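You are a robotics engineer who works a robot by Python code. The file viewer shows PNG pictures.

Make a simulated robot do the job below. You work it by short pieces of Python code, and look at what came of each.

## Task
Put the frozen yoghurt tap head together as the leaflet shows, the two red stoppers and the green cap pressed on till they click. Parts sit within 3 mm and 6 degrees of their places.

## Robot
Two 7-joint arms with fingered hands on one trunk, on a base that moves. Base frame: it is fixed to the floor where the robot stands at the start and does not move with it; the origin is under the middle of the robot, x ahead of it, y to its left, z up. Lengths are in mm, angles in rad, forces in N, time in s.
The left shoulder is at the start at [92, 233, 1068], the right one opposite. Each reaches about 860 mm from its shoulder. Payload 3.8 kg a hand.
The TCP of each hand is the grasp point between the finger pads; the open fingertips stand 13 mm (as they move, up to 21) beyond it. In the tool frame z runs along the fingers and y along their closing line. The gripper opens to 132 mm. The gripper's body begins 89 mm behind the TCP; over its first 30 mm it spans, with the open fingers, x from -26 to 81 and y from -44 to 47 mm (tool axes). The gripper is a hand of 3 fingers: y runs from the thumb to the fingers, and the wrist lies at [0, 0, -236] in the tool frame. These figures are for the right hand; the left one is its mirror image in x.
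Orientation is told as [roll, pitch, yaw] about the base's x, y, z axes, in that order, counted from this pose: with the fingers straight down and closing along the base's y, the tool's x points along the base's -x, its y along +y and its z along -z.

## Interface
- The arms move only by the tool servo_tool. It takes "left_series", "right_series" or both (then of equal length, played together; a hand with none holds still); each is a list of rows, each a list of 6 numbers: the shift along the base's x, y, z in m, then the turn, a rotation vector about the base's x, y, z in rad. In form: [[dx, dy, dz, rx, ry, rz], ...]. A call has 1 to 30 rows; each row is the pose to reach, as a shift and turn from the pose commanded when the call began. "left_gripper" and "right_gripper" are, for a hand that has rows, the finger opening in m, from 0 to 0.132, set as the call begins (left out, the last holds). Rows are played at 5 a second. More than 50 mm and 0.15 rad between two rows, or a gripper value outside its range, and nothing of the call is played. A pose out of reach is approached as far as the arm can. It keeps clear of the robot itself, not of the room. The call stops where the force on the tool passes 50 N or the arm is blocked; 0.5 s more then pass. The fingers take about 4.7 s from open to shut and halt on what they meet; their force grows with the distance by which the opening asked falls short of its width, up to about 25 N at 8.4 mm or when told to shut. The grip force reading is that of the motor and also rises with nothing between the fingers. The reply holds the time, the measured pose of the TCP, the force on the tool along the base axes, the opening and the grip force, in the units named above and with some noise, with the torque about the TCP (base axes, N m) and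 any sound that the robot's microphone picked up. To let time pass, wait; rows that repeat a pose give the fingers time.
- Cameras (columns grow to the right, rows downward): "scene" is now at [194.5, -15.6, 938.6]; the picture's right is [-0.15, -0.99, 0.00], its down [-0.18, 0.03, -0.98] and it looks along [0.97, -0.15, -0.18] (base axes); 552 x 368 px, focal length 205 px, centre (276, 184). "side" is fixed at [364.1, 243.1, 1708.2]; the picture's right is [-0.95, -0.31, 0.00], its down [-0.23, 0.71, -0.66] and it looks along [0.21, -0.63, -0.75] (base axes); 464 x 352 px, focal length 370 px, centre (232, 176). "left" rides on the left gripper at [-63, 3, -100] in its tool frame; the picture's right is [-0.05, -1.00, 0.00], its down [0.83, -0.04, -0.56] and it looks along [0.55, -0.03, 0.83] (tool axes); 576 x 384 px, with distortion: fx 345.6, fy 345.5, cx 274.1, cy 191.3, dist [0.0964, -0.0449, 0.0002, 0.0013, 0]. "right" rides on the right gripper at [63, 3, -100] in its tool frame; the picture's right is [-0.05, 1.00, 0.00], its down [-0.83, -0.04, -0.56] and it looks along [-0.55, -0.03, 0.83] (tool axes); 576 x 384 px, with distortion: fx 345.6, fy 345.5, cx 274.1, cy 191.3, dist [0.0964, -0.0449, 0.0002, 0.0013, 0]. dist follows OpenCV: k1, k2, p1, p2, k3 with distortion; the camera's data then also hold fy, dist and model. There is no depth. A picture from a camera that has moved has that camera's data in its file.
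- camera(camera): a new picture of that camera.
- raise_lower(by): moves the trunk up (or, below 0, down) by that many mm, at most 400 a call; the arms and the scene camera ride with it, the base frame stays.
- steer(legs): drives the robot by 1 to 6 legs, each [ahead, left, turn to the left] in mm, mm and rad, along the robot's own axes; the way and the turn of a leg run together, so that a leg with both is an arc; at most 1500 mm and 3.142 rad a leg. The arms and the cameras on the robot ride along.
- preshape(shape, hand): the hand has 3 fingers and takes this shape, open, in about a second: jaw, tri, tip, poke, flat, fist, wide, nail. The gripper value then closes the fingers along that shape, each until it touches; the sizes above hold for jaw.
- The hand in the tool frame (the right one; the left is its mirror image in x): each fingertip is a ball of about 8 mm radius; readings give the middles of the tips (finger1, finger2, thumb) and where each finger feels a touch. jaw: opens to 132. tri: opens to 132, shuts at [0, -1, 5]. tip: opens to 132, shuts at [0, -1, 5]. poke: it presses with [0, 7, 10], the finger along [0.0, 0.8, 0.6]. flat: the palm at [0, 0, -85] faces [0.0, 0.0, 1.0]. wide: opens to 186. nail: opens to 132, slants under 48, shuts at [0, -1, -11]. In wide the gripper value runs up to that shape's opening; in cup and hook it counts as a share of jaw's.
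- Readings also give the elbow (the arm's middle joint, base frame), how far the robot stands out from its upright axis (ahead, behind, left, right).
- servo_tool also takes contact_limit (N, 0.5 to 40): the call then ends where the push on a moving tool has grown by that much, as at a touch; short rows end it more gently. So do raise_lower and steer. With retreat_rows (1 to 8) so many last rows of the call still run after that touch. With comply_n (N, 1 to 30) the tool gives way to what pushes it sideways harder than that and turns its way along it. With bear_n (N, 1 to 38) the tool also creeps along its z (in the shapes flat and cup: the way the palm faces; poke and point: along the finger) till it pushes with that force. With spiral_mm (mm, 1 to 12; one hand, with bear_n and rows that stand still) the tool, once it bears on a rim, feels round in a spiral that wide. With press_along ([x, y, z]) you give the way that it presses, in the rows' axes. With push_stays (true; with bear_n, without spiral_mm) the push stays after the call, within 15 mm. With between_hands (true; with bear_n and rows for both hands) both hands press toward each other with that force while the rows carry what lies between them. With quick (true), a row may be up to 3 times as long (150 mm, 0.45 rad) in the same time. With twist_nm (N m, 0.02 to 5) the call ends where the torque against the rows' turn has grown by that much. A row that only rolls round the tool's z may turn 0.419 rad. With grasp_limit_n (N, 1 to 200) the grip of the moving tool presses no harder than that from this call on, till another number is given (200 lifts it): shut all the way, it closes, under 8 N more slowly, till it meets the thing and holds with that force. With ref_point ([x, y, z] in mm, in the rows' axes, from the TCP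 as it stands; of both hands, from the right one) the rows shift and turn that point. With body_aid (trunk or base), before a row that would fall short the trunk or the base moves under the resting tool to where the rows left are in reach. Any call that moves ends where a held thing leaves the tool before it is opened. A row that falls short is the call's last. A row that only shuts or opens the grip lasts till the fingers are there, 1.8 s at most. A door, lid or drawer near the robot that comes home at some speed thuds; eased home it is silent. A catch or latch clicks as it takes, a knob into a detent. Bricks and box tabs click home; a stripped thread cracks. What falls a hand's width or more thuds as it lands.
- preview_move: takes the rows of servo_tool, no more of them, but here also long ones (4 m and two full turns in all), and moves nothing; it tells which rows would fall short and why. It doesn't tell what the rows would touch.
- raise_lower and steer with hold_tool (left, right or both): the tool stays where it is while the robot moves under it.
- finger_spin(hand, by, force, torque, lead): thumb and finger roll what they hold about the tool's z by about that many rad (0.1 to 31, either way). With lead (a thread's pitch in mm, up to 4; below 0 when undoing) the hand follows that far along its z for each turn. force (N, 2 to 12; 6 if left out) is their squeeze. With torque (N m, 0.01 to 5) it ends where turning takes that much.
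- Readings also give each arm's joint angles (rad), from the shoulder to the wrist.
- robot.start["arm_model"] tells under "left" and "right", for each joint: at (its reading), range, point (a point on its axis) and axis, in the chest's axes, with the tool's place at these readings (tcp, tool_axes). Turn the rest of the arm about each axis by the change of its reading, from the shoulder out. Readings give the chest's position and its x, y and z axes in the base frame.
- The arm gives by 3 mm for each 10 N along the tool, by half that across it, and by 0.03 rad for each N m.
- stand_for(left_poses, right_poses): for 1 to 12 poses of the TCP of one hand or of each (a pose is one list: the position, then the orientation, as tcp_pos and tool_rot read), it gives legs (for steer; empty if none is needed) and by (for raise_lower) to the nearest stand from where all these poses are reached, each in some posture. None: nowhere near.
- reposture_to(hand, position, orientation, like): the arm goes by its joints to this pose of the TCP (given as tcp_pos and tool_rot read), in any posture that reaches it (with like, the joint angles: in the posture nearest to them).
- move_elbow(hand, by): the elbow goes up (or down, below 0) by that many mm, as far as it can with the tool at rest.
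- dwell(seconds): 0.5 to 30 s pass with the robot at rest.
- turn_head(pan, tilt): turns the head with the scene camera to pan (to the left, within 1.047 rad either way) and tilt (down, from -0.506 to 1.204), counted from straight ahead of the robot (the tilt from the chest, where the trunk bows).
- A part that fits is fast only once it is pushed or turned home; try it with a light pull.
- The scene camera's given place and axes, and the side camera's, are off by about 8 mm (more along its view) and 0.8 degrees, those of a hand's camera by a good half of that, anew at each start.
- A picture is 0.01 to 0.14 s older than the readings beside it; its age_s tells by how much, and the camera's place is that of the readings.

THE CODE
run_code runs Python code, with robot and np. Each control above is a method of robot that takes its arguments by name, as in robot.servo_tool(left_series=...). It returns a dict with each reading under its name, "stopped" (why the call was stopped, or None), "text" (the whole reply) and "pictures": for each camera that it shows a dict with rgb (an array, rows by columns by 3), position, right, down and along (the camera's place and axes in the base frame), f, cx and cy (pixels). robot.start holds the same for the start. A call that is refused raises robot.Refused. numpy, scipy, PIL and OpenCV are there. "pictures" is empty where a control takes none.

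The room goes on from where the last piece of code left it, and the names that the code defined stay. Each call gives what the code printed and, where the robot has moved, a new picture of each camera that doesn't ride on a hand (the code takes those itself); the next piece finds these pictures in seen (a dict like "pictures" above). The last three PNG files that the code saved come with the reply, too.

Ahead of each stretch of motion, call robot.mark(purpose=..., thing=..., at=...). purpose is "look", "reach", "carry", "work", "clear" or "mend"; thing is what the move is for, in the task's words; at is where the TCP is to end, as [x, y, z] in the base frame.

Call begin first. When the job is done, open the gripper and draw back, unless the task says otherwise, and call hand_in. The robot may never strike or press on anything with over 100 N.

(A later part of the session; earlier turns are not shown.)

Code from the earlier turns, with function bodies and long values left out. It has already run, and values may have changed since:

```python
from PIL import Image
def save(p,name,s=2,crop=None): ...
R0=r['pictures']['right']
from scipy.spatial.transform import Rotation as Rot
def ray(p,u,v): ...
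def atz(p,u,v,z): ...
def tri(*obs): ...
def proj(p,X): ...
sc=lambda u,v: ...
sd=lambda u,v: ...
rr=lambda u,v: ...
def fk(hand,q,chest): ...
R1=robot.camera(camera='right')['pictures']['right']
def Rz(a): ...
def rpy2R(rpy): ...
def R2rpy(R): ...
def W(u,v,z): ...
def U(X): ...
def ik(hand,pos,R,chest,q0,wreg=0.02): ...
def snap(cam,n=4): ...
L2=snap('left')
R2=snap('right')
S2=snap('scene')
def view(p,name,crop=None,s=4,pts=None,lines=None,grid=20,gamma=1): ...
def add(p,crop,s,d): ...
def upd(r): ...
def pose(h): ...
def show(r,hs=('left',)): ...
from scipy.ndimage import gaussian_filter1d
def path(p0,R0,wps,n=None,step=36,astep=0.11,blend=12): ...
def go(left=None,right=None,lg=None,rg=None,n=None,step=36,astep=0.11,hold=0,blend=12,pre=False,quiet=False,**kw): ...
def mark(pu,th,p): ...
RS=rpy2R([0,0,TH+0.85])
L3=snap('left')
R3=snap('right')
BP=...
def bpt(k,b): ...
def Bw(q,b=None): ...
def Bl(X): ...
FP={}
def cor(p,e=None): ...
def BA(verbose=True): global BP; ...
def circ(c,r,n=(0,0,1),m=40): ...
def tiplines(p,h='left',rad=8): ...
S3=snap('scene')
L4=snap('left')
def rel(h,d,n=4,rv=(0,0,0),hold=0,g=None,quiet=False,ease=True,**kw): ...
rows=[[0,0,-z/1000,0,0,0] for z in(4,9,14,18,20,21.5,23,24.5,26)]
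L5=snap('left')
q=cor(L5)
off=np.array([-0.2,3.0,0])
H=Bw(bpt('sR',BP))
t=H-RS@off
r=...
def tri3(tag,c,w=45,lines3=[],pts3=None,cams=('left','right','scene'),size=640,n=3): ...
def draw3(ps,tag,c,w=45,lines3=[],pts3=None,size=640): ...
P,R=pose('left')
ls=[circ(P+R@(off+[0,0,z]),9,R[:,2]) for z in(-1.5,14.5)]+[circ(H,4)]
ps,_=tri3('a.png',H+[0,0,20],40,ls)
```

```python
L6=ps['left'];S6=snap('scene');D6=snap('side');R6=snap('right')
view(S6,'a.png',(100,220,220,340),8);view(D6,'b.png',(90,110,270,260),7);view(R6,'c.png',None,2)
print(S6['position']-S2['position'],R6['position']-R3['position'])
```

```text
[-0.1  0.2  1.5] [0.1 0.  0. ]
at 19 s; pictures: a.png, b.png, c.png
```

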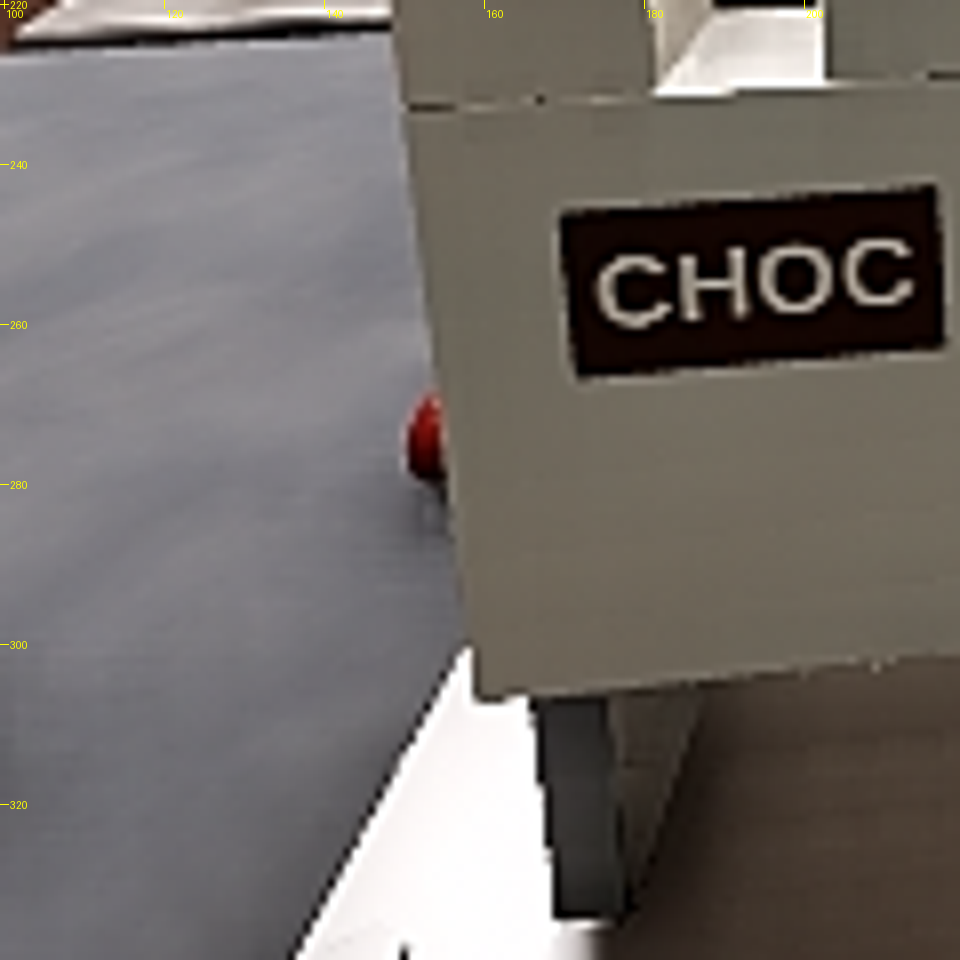

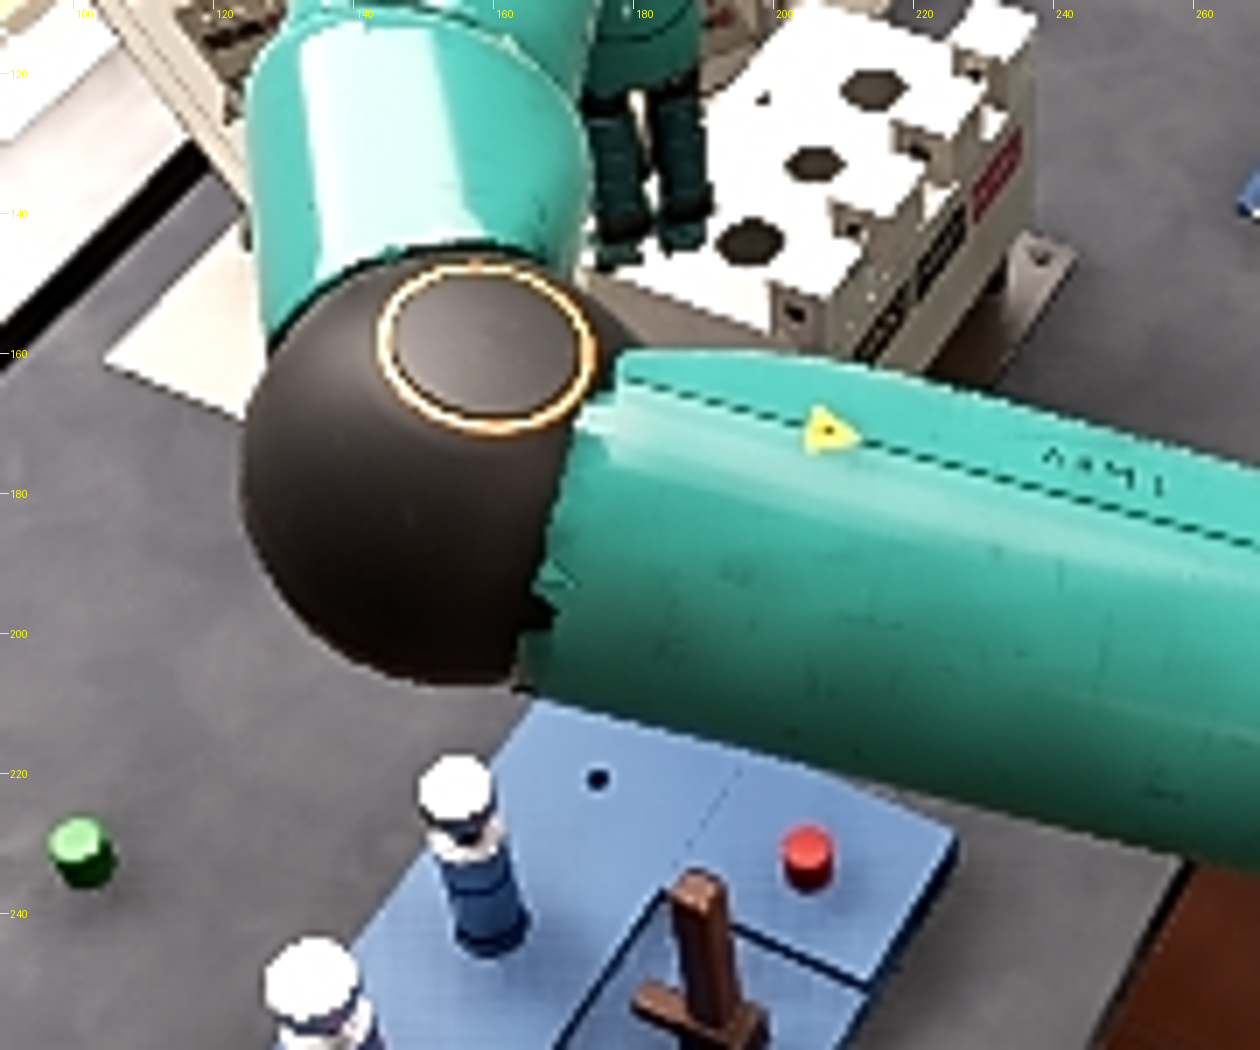

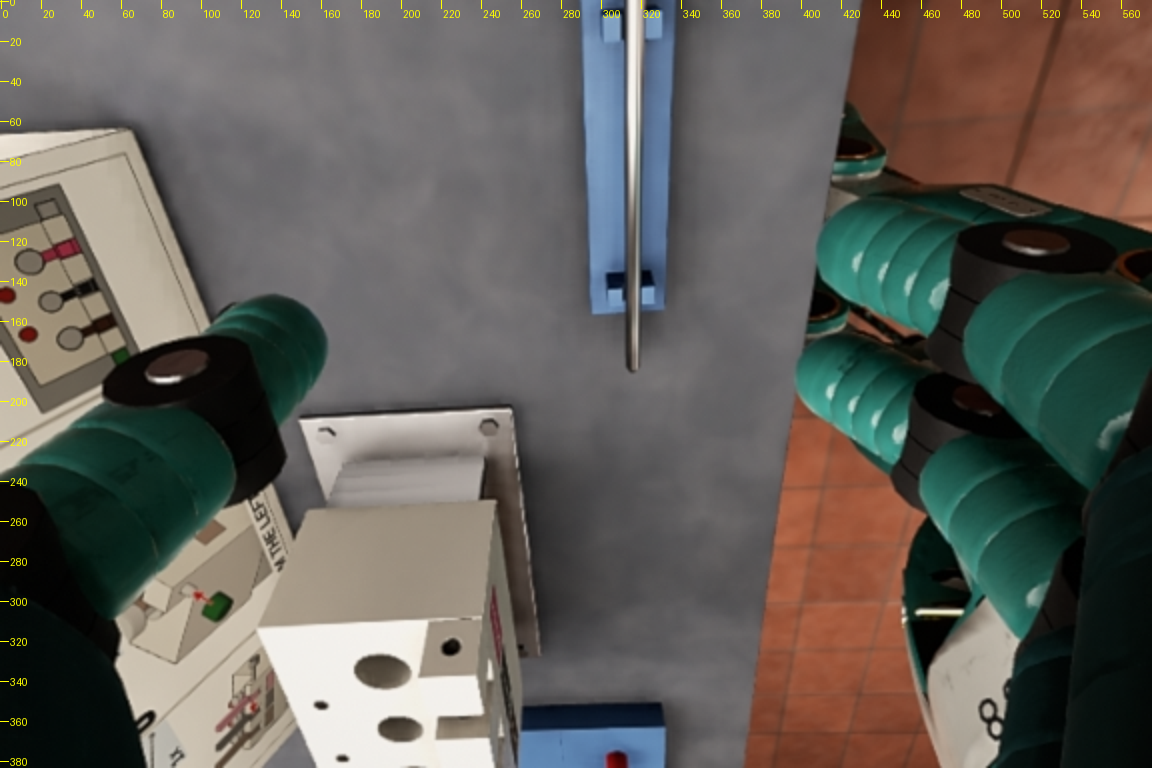

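```python
q=cor(S6)
print(U(atz(q,154,274.5,891)),U(atz(q,150,274.5,891)))
print('leaf corner',U(atz(cor(L3),1226/2.5,127/2.5,886)))
print('table z?',U(atz(cor(S3),387/4,90+885/4,882)),U(FP['trBR']))
print('plate',U(Bw(bpt('plBL',BP))),U(Bw(bpt('backL',BP))))
print('cap',U(atz(cor(S3),187/4,90+674/4,900)))
```

```text
[ 791.6665948  -210.69666754  891.        ] [ 792.61203276 -204.47269429  891.        ]
leaf corner [ 819.79952409 -223.6940725   886.        ]
table z? [ 733.68652246 -165.08150109  882.        ] [ 734.11981133 -165.66823761  902.74586099]
plate [ 789.41075169 -235.77061356  886.19679655] [ 777.99737019 -267.00206735 1011.07855522]
cap [849.55866492 -19.06719542 900.        ]
at 19 s; pictures: none, as the robot has not moved
```

```python
add(L6,(0,0),2.5,dict(plFL=(511,263),backL=(957,230),botBL=(878,134),backR=(1293,719),sL=(1036,485),t2FL=(682,730),t2FR=(762,796),t2BL=(771,677),t2BR=(853,753),t3FL=(808,833),t3FR=(877,889),t3BL=(892,792),t3BR=(962,853),t1FR=(626,685),t1BR=(718,629),trFR=(128,295),p2L=(721,656)))
mark('mend','red stopper',W(792,-213,897))
r=upd(robot.preshape(shape='tip',hand='left'));show(r)
L7=snap('left');view(L7,'a.png',None,2)
```

```text
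t 19.8 stopped: None
left uvz [ 731.6 -242.9 1071. ] rot [-0.003, -0.001, 0.696] F [0.1 0.7 0.5] M [-0.01  0.04 -0.03] w 132.2 gf 0.1 tips [[-12.5, 69.8, 6.7], [11.9, 72.8, 7.4], [0.3, -71.4, 6.0]] q [1.836, 0.881, -1.312, 1.648, -1.309, 1.616, 0.438]
at 20 s; pictures: scene, side, a.png
```

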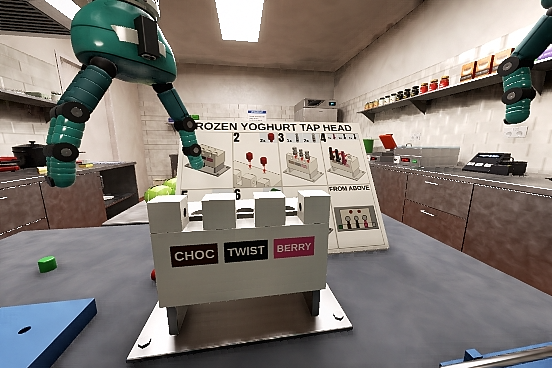

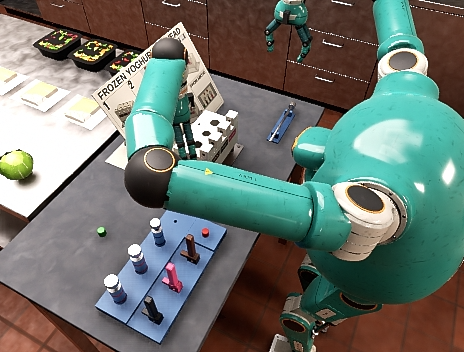

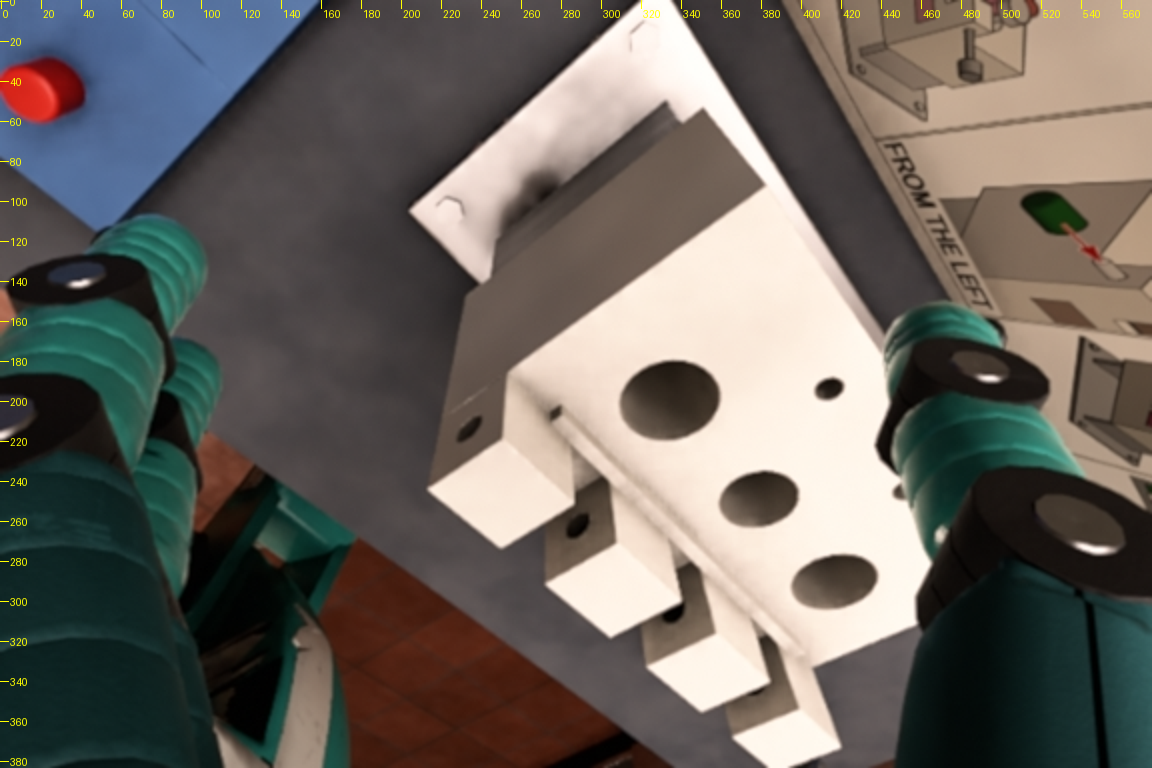

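```python
r=go([(W(778,-200,1030),RS)],lg=70,n=8,hold=3)
L8=snap('left');view(L8,'a.png',None,2.5);view(L7,'b.png',(195,40,475,384),4,gamma=2)
```

```text
t 22.1 stopped: None
left uvz [ 779.1 -201.  1028.9] rot [-0.003, -0.001, 0.696] F [-0.3  0.4 -0.4] M [-0.02 -0.    0.  ] w 69.5 gf 0.0 tips [[-12.6, 43.4, 4.3], [11.6, 42.1, 5.6], [0.1, -43.6, 4.1]] q [1.745, 0.899, -1.346, 1.515, -1.382, 1.573, 0.257]
  | left_mean force: [0.15, 0.1, 0.07]
  | right_mean force: [-0.05, 0.1, 0.24]
  | left joints allow a turn about the tool's z of: [3.142, -2.793]
at 22 s; pictures: scene, side, a.png, b.png
```

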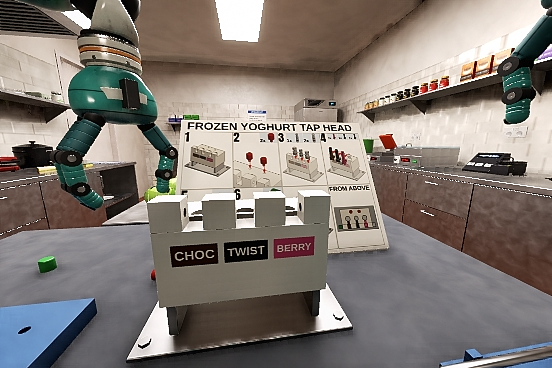

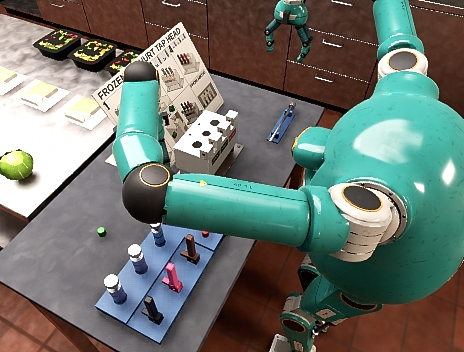

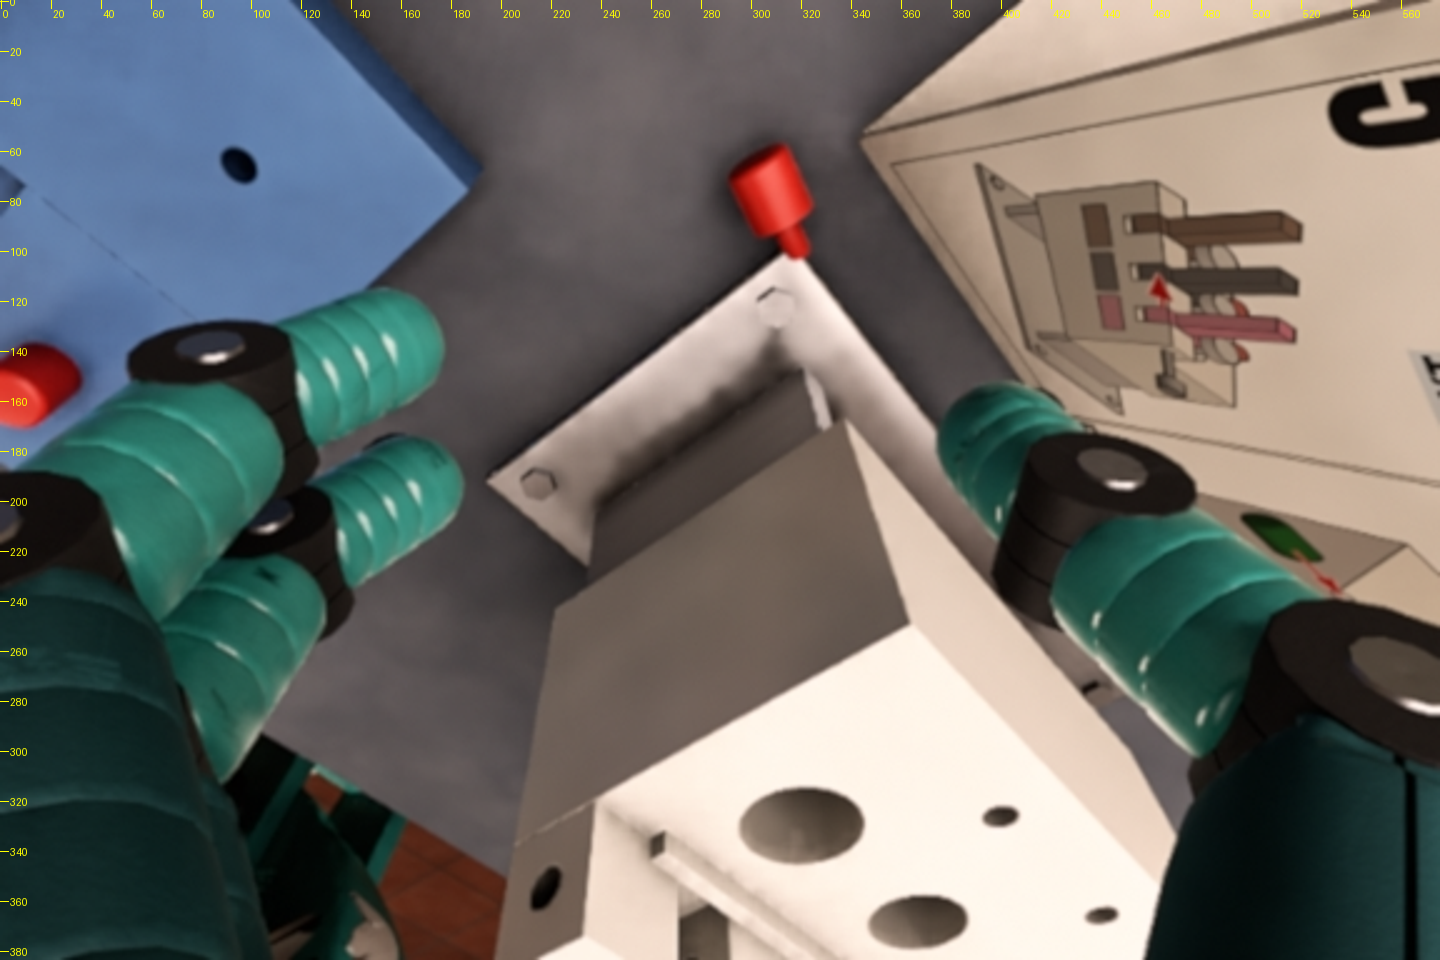

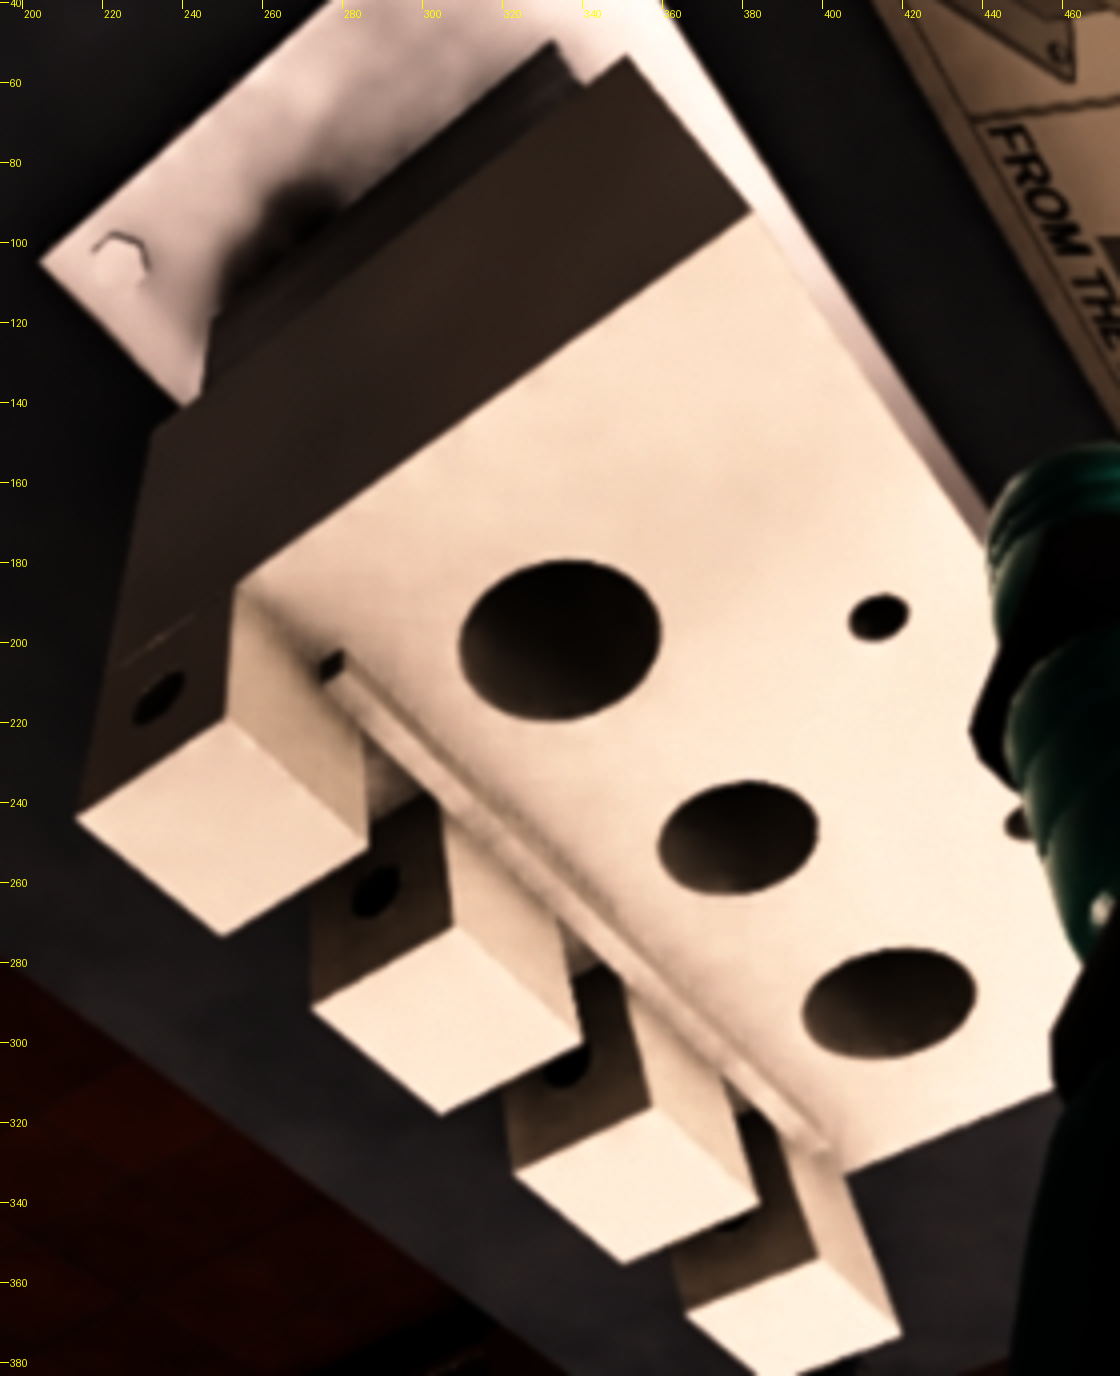

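```python
add(L7,(195,40),4,dict(plFL=(38,262),backL=(753,211),botBL=(626,53),botL=(152,432),b1BL=(235,584),t1FL=(75,819),t1FR=(222,937),t1BL=(226,719),t1BR=(369,850),t2FL=(310,1008),t2FR=(441,1115),t2BL=(454,926),t2BR=(585,1043),t3FL=(513,1173),t3FR=(623,1265),t3BL=(652,1107),t3BR=(761,1205),t4FL=(684,1314),t4BL=(819,1259),t4BR=(903,1335),b4BR=(845,1175),hL=(560,640),hM=(738,838),hR=(890,1003),sL=(879,618),p1L=(159,698),p2L=(376,892)))
add(L8,(0,0),2.5,dict(plFL=(487,482),trBR=(468,190),backL=(911,624),botBL=(846,420),botL=(555,608),b1BL=(595,799),hL=(802,825),hM=(918,922),sL=(1000,816),sR=(1101,915),p1L=(546,888),t1BL=(583,936)))
BA()
q=cor(L8)
for k in('hL','hM','sL'):
    c=Bw(bpt(k,BP));qq=cor(L7);u=proj(qq,c)[0];gim=L7['rgb'].astype(float).mean(2)
    from scipy.ndimage import map_coordinates
    rr_=np.arange(1,18,.05);rad=[]
    for a in np.linspace(0,6.28,24,endpoint=False):
        uv=proj(qq,c+np.outer(rr_,[np.cos(a),np.sin(a),0]));v=map_coordinates(gim,[uv[:,1],uv[:,0]],order=1);rad.append(rr_[np.argmax(gaussian_filter1d(np.gradient(v),8))])
    print(k,np.median(rad))
view(L8,'a.png',(270,40,360,130),12,grid=10)
```

```text
right 24 rms 0.34 [('t4FL', array([ 0.9, -0.3]))] [ 0.04  0.26 -0.18]
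left 25 rms 0.22 [] [-0.19  0.55 -0.19]
scene 20 rms 0.27 [] [ 0.01  0.   -0.01]
left 18 rms 0.24 [] [ 0.15 -0.09 -0.04]
right 18 rms 0.24 [] [ 0.16 -0.21  0.19]
right 11 rms 0.34 [] [-0.22 -0.02  0.02]
left 5 rms 0.08 [] [ 0.01  0.26 -0.05]
left 17 rms 0.37 [('t3BL', array([ 1.3, -0.3]))] [-0.04 -0.51  0.31]
left 27 rms 0.24 [] [-0.06 -0.67  0.31]
left 12 rms 0.37 [('botBL', array([-0.8, -1.1]))] [ 0.12  0.28 -0.32]
{'x': (665.1, 0.3), 'y': (-459.6, 0.4), 'z': (1011.0, 2.5), 'yaw': (-0.1406, 0.0012), 'uF': (-55.0, 0.1), 'uB': (-29.4, 0.1), 'hl': (29.9, 0.1), 'hw': (87.6, 0.1), 'p': (49.8, 0.1), 'sw': (9.4, 0.0), 'ub': (52.5, 0.1), 'hb': (79.3, 0.2), 'su': (36.7, 0.1), 'sv': (24.9, 0.1), 'pu': (-42.1, 0.1), 'pz': (15.4, 0.1), 'q0': (-64.7, 0.2), 'q1': (64.2, 0.2), 'qw': (118.7, 0.2), 'qz': (-124.7, 0.2)}
left [-0.7996  0.5324 -2.5798 -0.0066 -0.0012  0.0119] [0.5086 1.4096 2.0477 0.0009 0.0011 0.0011]
right [-0.9877  3.6609  5.9938  0.0098 -0.0125  0.0004] [0.5361 1.4178 2.0631 0.0011 0.0011 0.0011]
scene [ 2.976   2.6878 -6.1402 -0.0068  0.0028  0.0006] [0.7229 2.4755 0.8118 0.0032 0.0026 0.0014]
st1 [ 604.1 -126.9  918.7] [0.5 0.5 2.5]
st2 [ 693.8 -125.9  918.5] [0.5 0.5 2.5]
trBR [ 734.1 -165.2  903.4] [0.4 0.5 2.5]
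trFI [563.6 -96.8 902.5] [0.6 0.6 2.6]
trFR [ 564.4 -166.5  902.6] [0.5 0.5 2.5]
trI [648.5 -96.1 902.8] [0.5 0.5 2.5]
trMR [ 649.4 -166.   902. ] [0.5 0.5 2.5]
hL 14.175000000000011
hM 12.12500000000001
sL 3.8000000000000025
at 22 s; pictures: a.png
```

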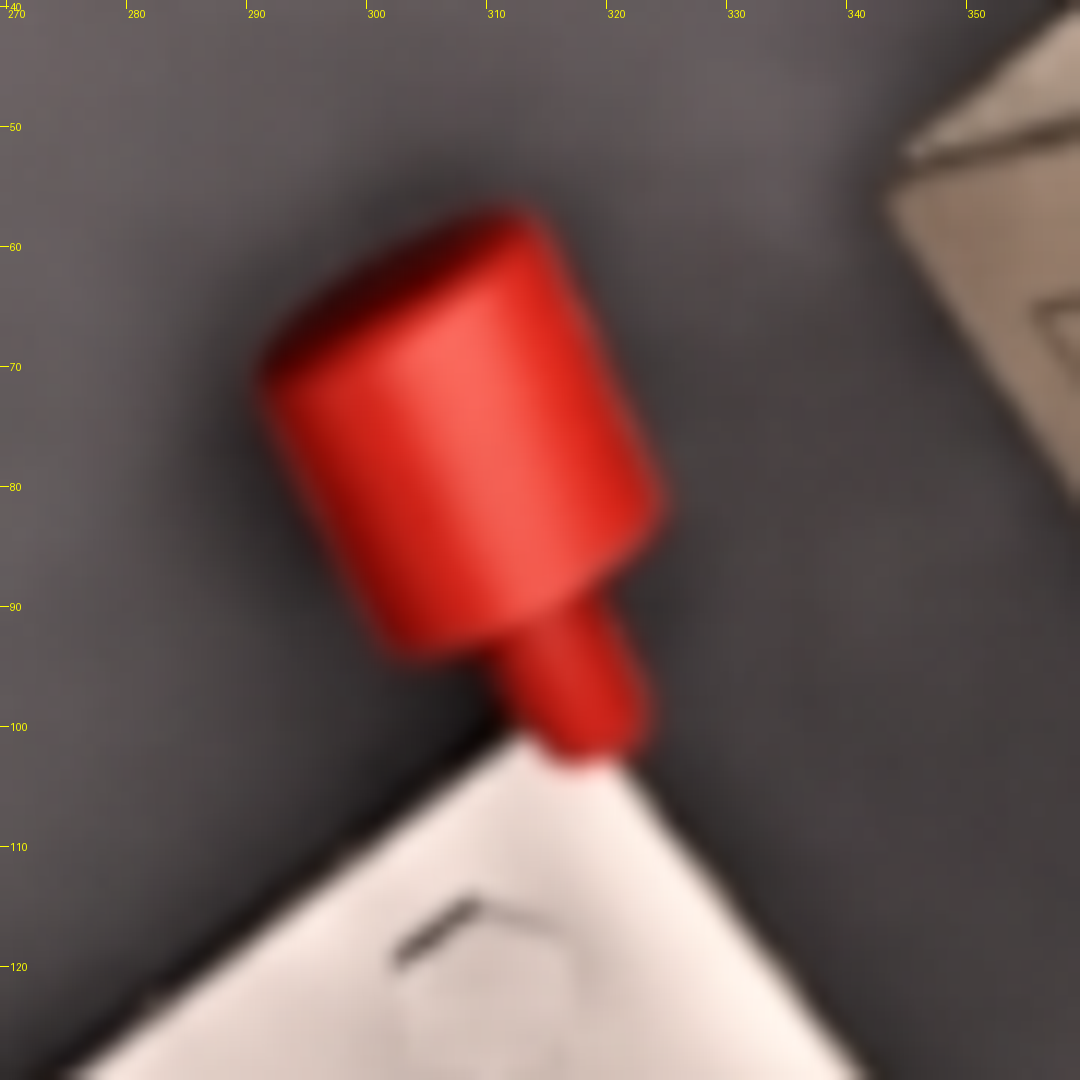

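```python
f=lambda x,y:U(atz(q,270+x/12-.5,40+y/12-.5,891.3))
a1,a2,b1,b2,tp=f(250,372),f(530,195),f(388,660),f(672,505),f(605,762)
print(a1,a2,b1,b2,tp)
top=(a1+a2)/2;bot=(b1+b2)/2;print(top,bot,np.linalg.norm(a1-a2),np.linalg.norm(top-bot),np.linalg.norm(tp-bot),(tp-top)/np.linalg.norm(tp-top),np.linalg.norm(f(500,670)-f(612,605)))
print('leaf corner',U(atz(q,343.5,55,884)),'leaf base edge',U(atz(q,398,0,884)),'tray hole',U(atz(q,239/2.5-.5,165/2.5-.5,902.6)))
# leaflet left edge in plane v=-224
o,d=ray(q,1385/2.5,3/2.5);o=U(o);d=U(d);print(o+d*(-223-o[1])/d[1])
S8=snap('scene');view(S8,'a.png',(30,0,210,220),5)
```

```text
[ 786.5338828  -207.52211835  891.3       ] [ 804.09974831 -209.87484843  891.3       ] [ 782.93733003 -225.61974598  891.3       ] [ 800.79837591 -228.78238928  891.3       ] [ 789.3114804 -238.7835553  891.3      ]
[ 795.31681555 -208.69848339  891.3       ] [ 791.86785297 -227.20106763  891.3       ] 17.722724673767217 18.821290248955982 11.861241976744916 [-0.19575007 -0.98065382  0.        ] 7.308781956481069
leaf corner [ 819.55755287 -224.22014117  884.        ] leaf base edge [ 862.34833019 -218.54107322  884.        ] tray hole [ 693.55537292 -125.70443368  902.6       ]
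[ 883.01448038 -223.          993.21898107]
at 22 s; pictures: a.png
```

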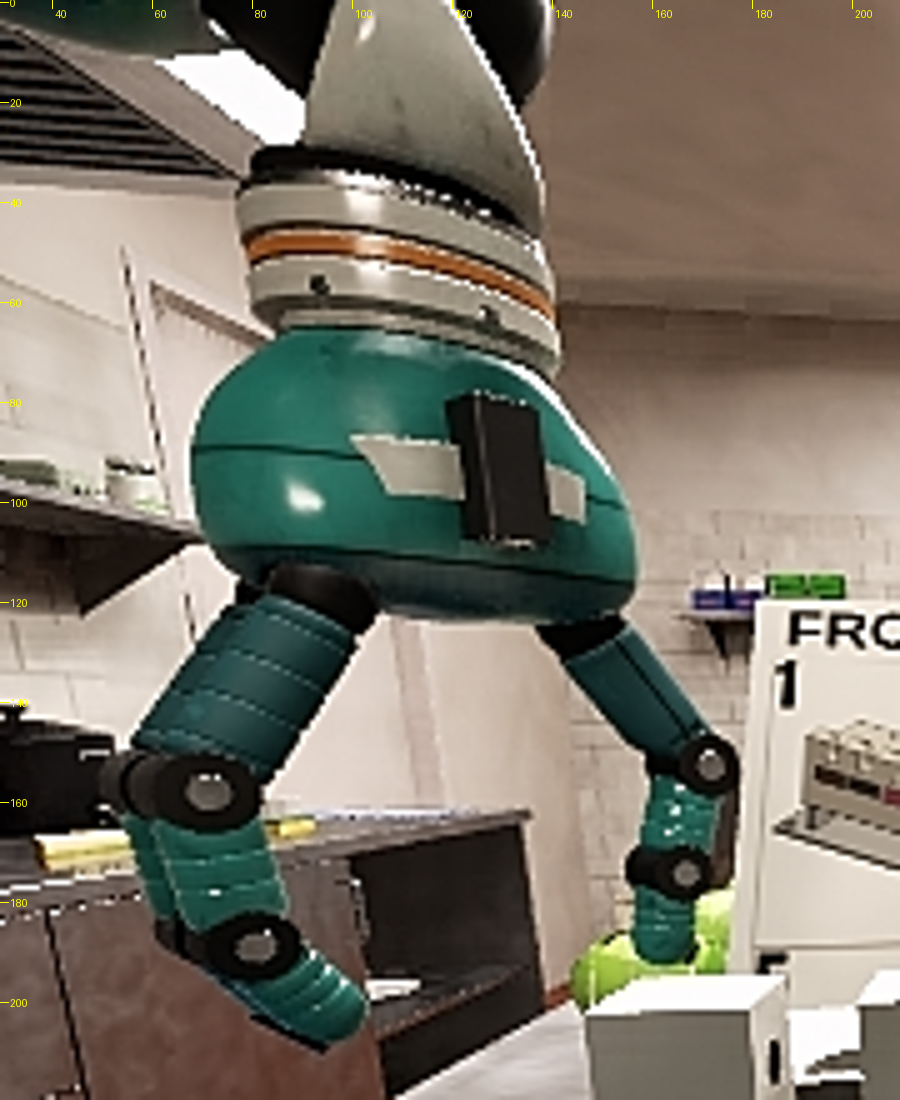

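```python
g=FP['st1']-RS@np.array([0,2.5,0]);g[2]=917.5
mark('reach','red stopper',g)
r=go([(g+W(25,-15,85),RS),(g+[0,0,45],RS),(g+[0,0,20],RS)],lg=30,n=11,blend=25,hold=1)
L9=snap('left');q=cor(L9)
view(L9,'a.png',(150,70,400,260),5,lines=[proj(q,circ(FP['st1']-[0,0,dz],9)) for dz in(0,16)])
P,R=pose('left');print(R.T@(FP['st1']-P))
```

```text
t 24.7 stopped: None
left uvz [ 606.4 -126.9  938.3] rot [0.004, 0.001, 0.7] F [-0.3  1.5  0.9] M [-0.01 -0.01 -0.02] w 30.1 gf 0.0 tips [[-12.5, 23.2, 5.2], [12.1, 23.9, 5.3], [0.7, -23.8, 4.0]] q [1.52, 1.311, -1.396, 2.302, -1.559, 1.363, 0.593]
  | left joints allow a turn about the tool's z of: [3.491, -2.269]
[ 1.45272379  1.59778915 19.64038016]
at 25 s; pictures: scene, side, a.png
```

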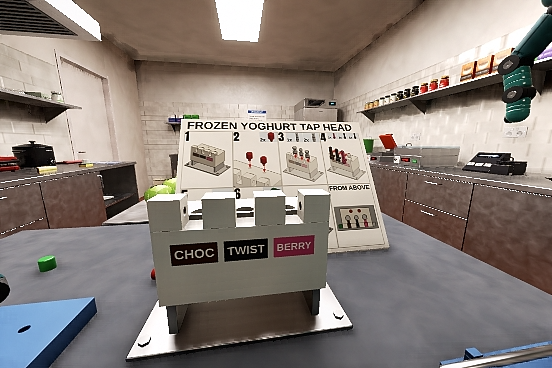

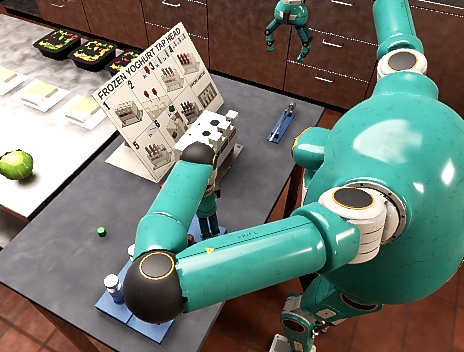

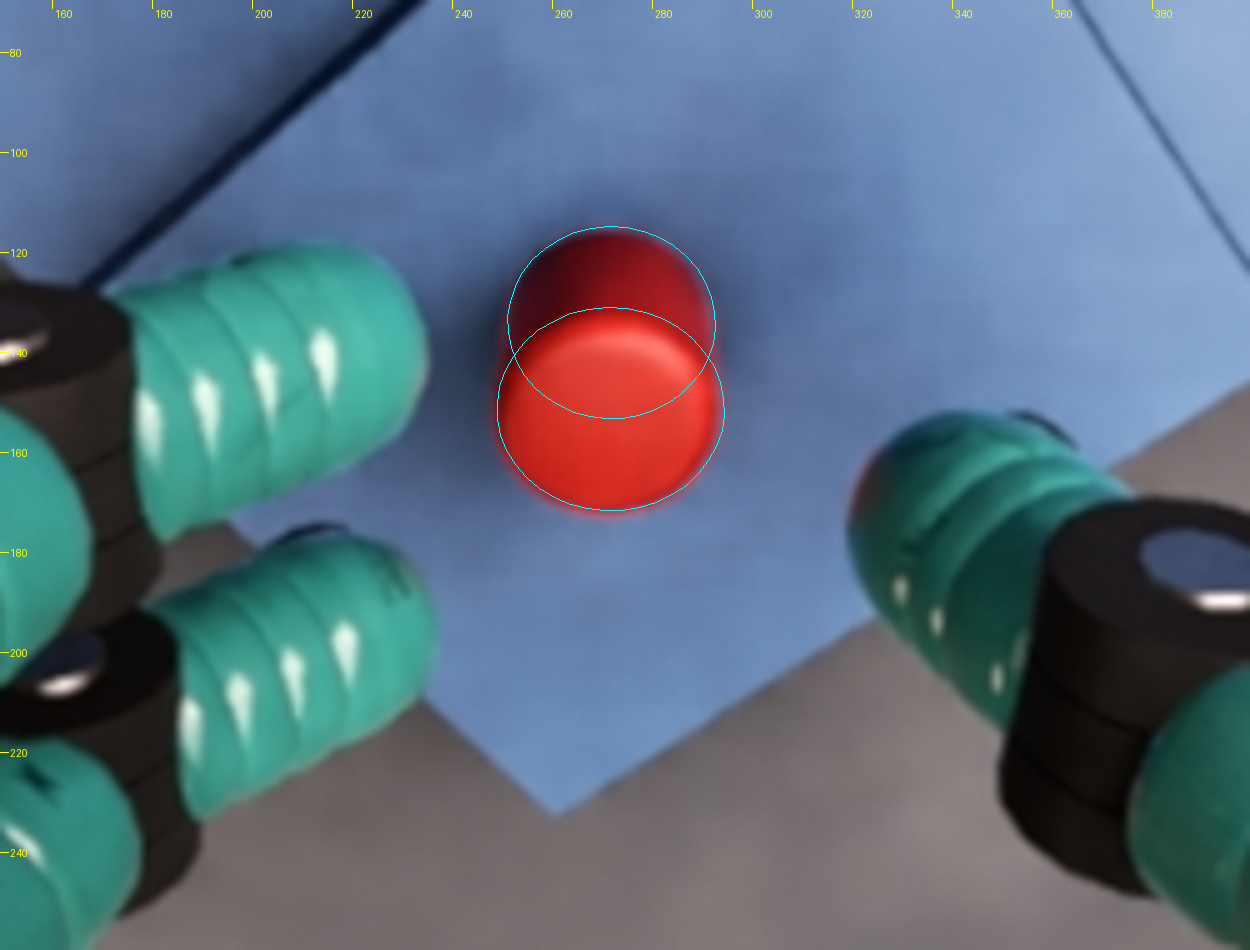

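```python
def mk(h):
    p=robot.start['pictures'][h];M=np.array([p['right'],p['down'],p['along']]).T
    sx=-1 if h=='left' else 1
    return np.array([sx*63,3,-100.]),M
# camera-in-tool from several readings
def camtool(pairs):
    t=[];Rr=[]
    for p,P,R in pairs:
        t.append(R.T@(p['position']-P));Rr.append(R.T@np.array([p['right'],p['down'],p['along']]).T)
    print(np.array(t).round(2));m=Rot.from_matrix(np.array(Rr)).mean();print((Rot.from_matrix(np.array(Rr))*m.inv()).as_rotvec().round(4))
    return np.mean(t,0),m.as_matrix()
CT={'left':camtool([(L2,np.array([650.4,-293.3,1208.8]),rpy2R([0,0,-.148])),(L3,W(698.9,-130,1049.1),rpy2R([.002,0,.703])),(L4,W(694.5,-126.8,938.1),rpy2R([.003,0,.701])),(L5,W(695.2,-128.7,917.1),rpy2R([.003,0,.701])),(L6,W(732.6,-243.7,1071),rpy2R([0,-.002,.697])),(L7,W(731.6,-242.9,1071),rpy2R([-.003,-.001,.696])),(L8,W(779.1,-201,1028.9),rpy2R([-.003,-.001,.696])),(L9,*pose('left'))]),
'right':camtool([(R0,np.array([350.6,-123.2,1062]),rpy2R([.001,-.001,0])),(R1,np.array([354,-123.2,1179.7]),rpy2R([.001,.003,-.001])),(R2,np.array([549.9,-550.6,1182.4]),rpy2R([.001,-.002,-.146])),(R3,W(623.8,-660,1129.3),rpy2R([.001,-.003,1.42]))])}
print(CT)
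def tool(p):
    t,M=CT[p['cam']];R=np.array([p['right'],p['down'],p['along']]).T@M.T;R=Rot.from_matrix(R).as_matrix();return p['position']-R@t,R
P,R=tool(L9);print(R.T@(FP['st1']-P))
```

```text
[[ -63.74    1.72  -98.8 ]
 [ -61.72    3.32 -100.79]
 [ -62.43    2.26  -99.99]
 [ -63.08    4.44 -101.19]
 [ -62.7     4.38 -101.34]
 [ -62.79    2.96 -101.25]
 [ -62.92    5.03 -101.45]
 [ -61.62    3.2   -99.85]]
[[-0.0012 -0.0006 -0.0007]
 [ 0.      0.0004  0.0026]
 [-0.0007  0.0006  0.0005]
 [ 0.0003  0.0007 -0.0007]
 [ 0.0027 -0.      0.0006]
 [ 0.     -0.0008 -0.0003]
 [-0.0007 -0.0022 -0.0013]
 [-0.0005  0.0019 -0.0007]]
[[  61.6     3.5  -100.16]
 [  62.9     4.84  -98.71]
 [  61.95    4.1   -98.52]
 [  60.66    1.93  -99.78]]
[[ 0.001   0.0001  0.0017]
 [-0.0014 -0.0006  0.0008]
 [-0.0008  0.0026  0.0011]
 [ 0.0012 -0.0021 -0.0036]]
{'left': (array([ -62.62541886,    3.41275677, -100.58310267]), array([[-0.05321679,  0.8308308 ,  0.55397487],
       [-0.99858296, -0.04416489, -0.02969057],
       [-0.0002016 , -0.5547699 ,  0.8320038 ]])), 'right': (array([ 61.77664797,   3.59148425, -99.29143485]), array([[-0.05308682, -0.83044007, -0.55457288],
       [ 0.99858962, -0.04456477, -0.02885748],
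       [-0.00075001, -0.55532267,  0.83163464]]))}
[ 0.21416883  1.79897589 19.02782001]
at 25 s; pictures: none, as the robot has not moved
```

```python
CT['left']=(np.array([-62.7,3.2,-100]),CT['left'][1]);CT['right']=(np.array([62.7,3.2,-100]),CT['right'][1])
def pose(h):
    p=dict(robot.camera(camera=h)['pictures'][h]);p['cam']=h;return tool(p)
g=FP['st1']-RS@np.array([-0.3,2.3,0]);g[2]=917.3
r=go([(g,RS)],lg=20,n=4,grasp_limit_n=7)
r=rel('left',[0,0,0],n=1,g=0,hold=5,grasp_limit_n=7)
L10=snap('left');q=cor(L10)
view(L10,'a.png',(150,90,400,280),5,lines=[proj(q,circ(FP['st1']-[0,0,dz],9)) for dz in(0,16)])
P,R=tool(L10);print(U(P),R.T@(FP['st1']-P))
```

```text
t 25.8 stopped: None
left uvz [ 603.9 -128.5  917.7] rot [0.004, 0.001, 0.702] F [0.4 0.8 0.8] M [-0.01 -0.   -0.01] w 19.5 gf 0.0 tips [[-12.5, 17.4, 5.5], [11.5, 16.3, 3.8], [0.0, -18.2, 3.8]] q [1.48, 1.29, -1.415, 2.299, -1.614, 1.34, 0.609]
  | left joints allow a turn about the tool's z of: [3.491, -2.269]
t 27.8 stopped: None
left uvz [ 603.9 -128.6  917.8] rot [0.004, 0.001, 0.7] F [ 0.4 -0.2  0.1] M [-0.01 -0.01  0.  ] w 7.3 gf 5.0 tips [[-12.2, 14.5, 6.5], [11.7, 12.2, 4.8], [0.2, -12.1, 4.3]] q [1.48, 1.29, -1.415, 2.299, -1.614, 1.34, 0.609]
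  | left_mean force: [-0.01, -0.17, 0.34]
  | left_touch: [[-8.1, 9.3, 5.8], [6.0, 7.8, 5.1], [-0.5, -4.9, 4.8]]
  | right_mean force: [0.11, 0.14, -0.11]
  | left joints allow a turn about the tool's z of: [3.491, -2.269]
[ 605.04415482 -128.4026595   918.47471061] [-0.52785204  1.66259395 -0.19037536]
at 28 s; pictures: scene, side, a.png
```

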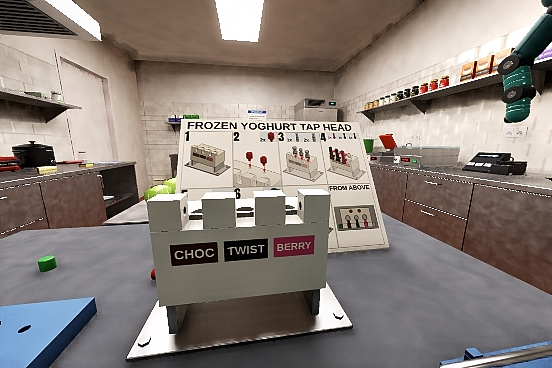

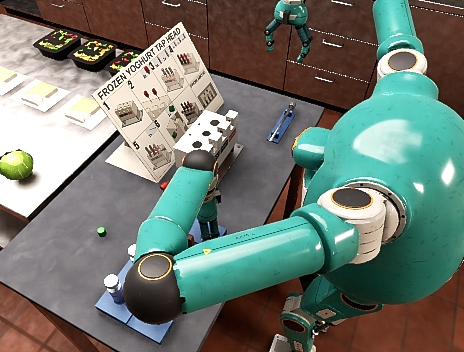

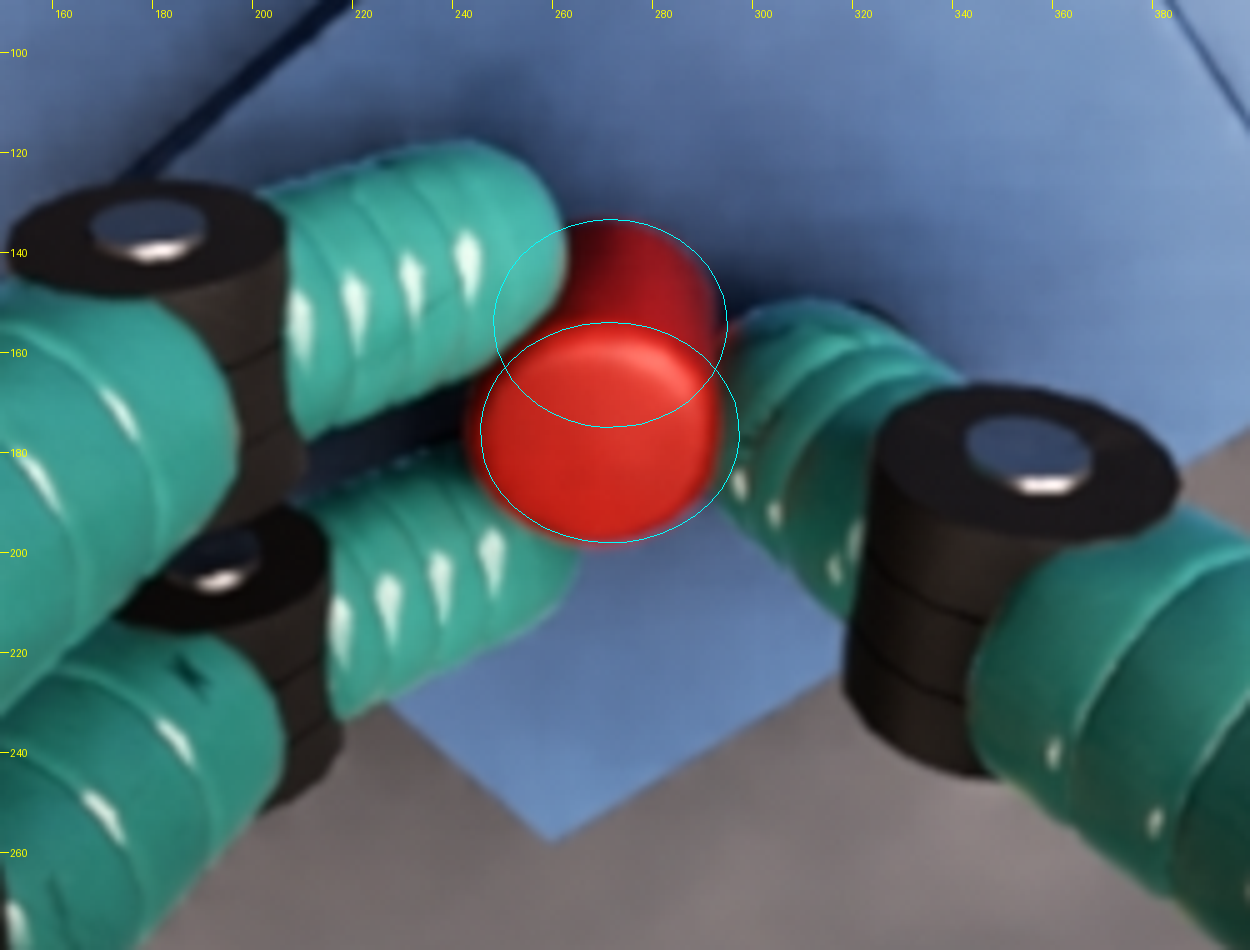

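```python
def redmask(p):
    a=p['rgb'].astype(float);return (a[...,0]>1.8*a[...,1]+10)&(a[...,0]>1.8*a[...,2]+10)
def redinfo(p):
    m=redmask(p);m[:,:200]=0;m[:,350:]=0;m[:80]=0;m[260:]=0;y,x=np.nonzero(m);return len(x),x.mean().round(2),y.mean().round(2),x.min(),x.max(),y.min(),y.max()
print(redinfo(L10))
H=Bw(bpt('sR',BP));mark('carry','red stopper',H+[0,0,17])
r=rel('left',[0,0,8],n=3,hold=6)
L11=snap('left');print(redinfo(L11))
view(L11,'a.png',(150,90,400,280),5)
```

```text
(2385, 270.69, 168.84, 242, 295, 135, 198)
t 29.7 stopped: None
left uvz [ 606.1 -129.   925.9] rot [0.004, 0.001, 0.7] F [-0.1 -0.5 -0.1] M [0.03 0.01 0.01] w 7.3 gf 5.0 tips [[-12.2, 14.5, 6.5], [11.7, 12.2, 4.8], [0.2, -12.1, 4.3]] q [1.492, 1.295, -1.405, 2.297, -1.595, 1.351, 0.602]
  | left_mean force: [0.13, -0.05, -0.04]
  | left_touch: [[-7.5, 9.2, 6.2], [6.2, 8.0, 5.4], [-0.6, -4.2, 5.0]]
  | right_mean force: [-0.05, -0.01, 0.24]
  | left joints allow a turn about the tool's z of: [3.491, -2.269]
(2368, 270.7, 168.61, 243, 295, 135, 197)
at 30 s; pictures: scene, side, a.png
```

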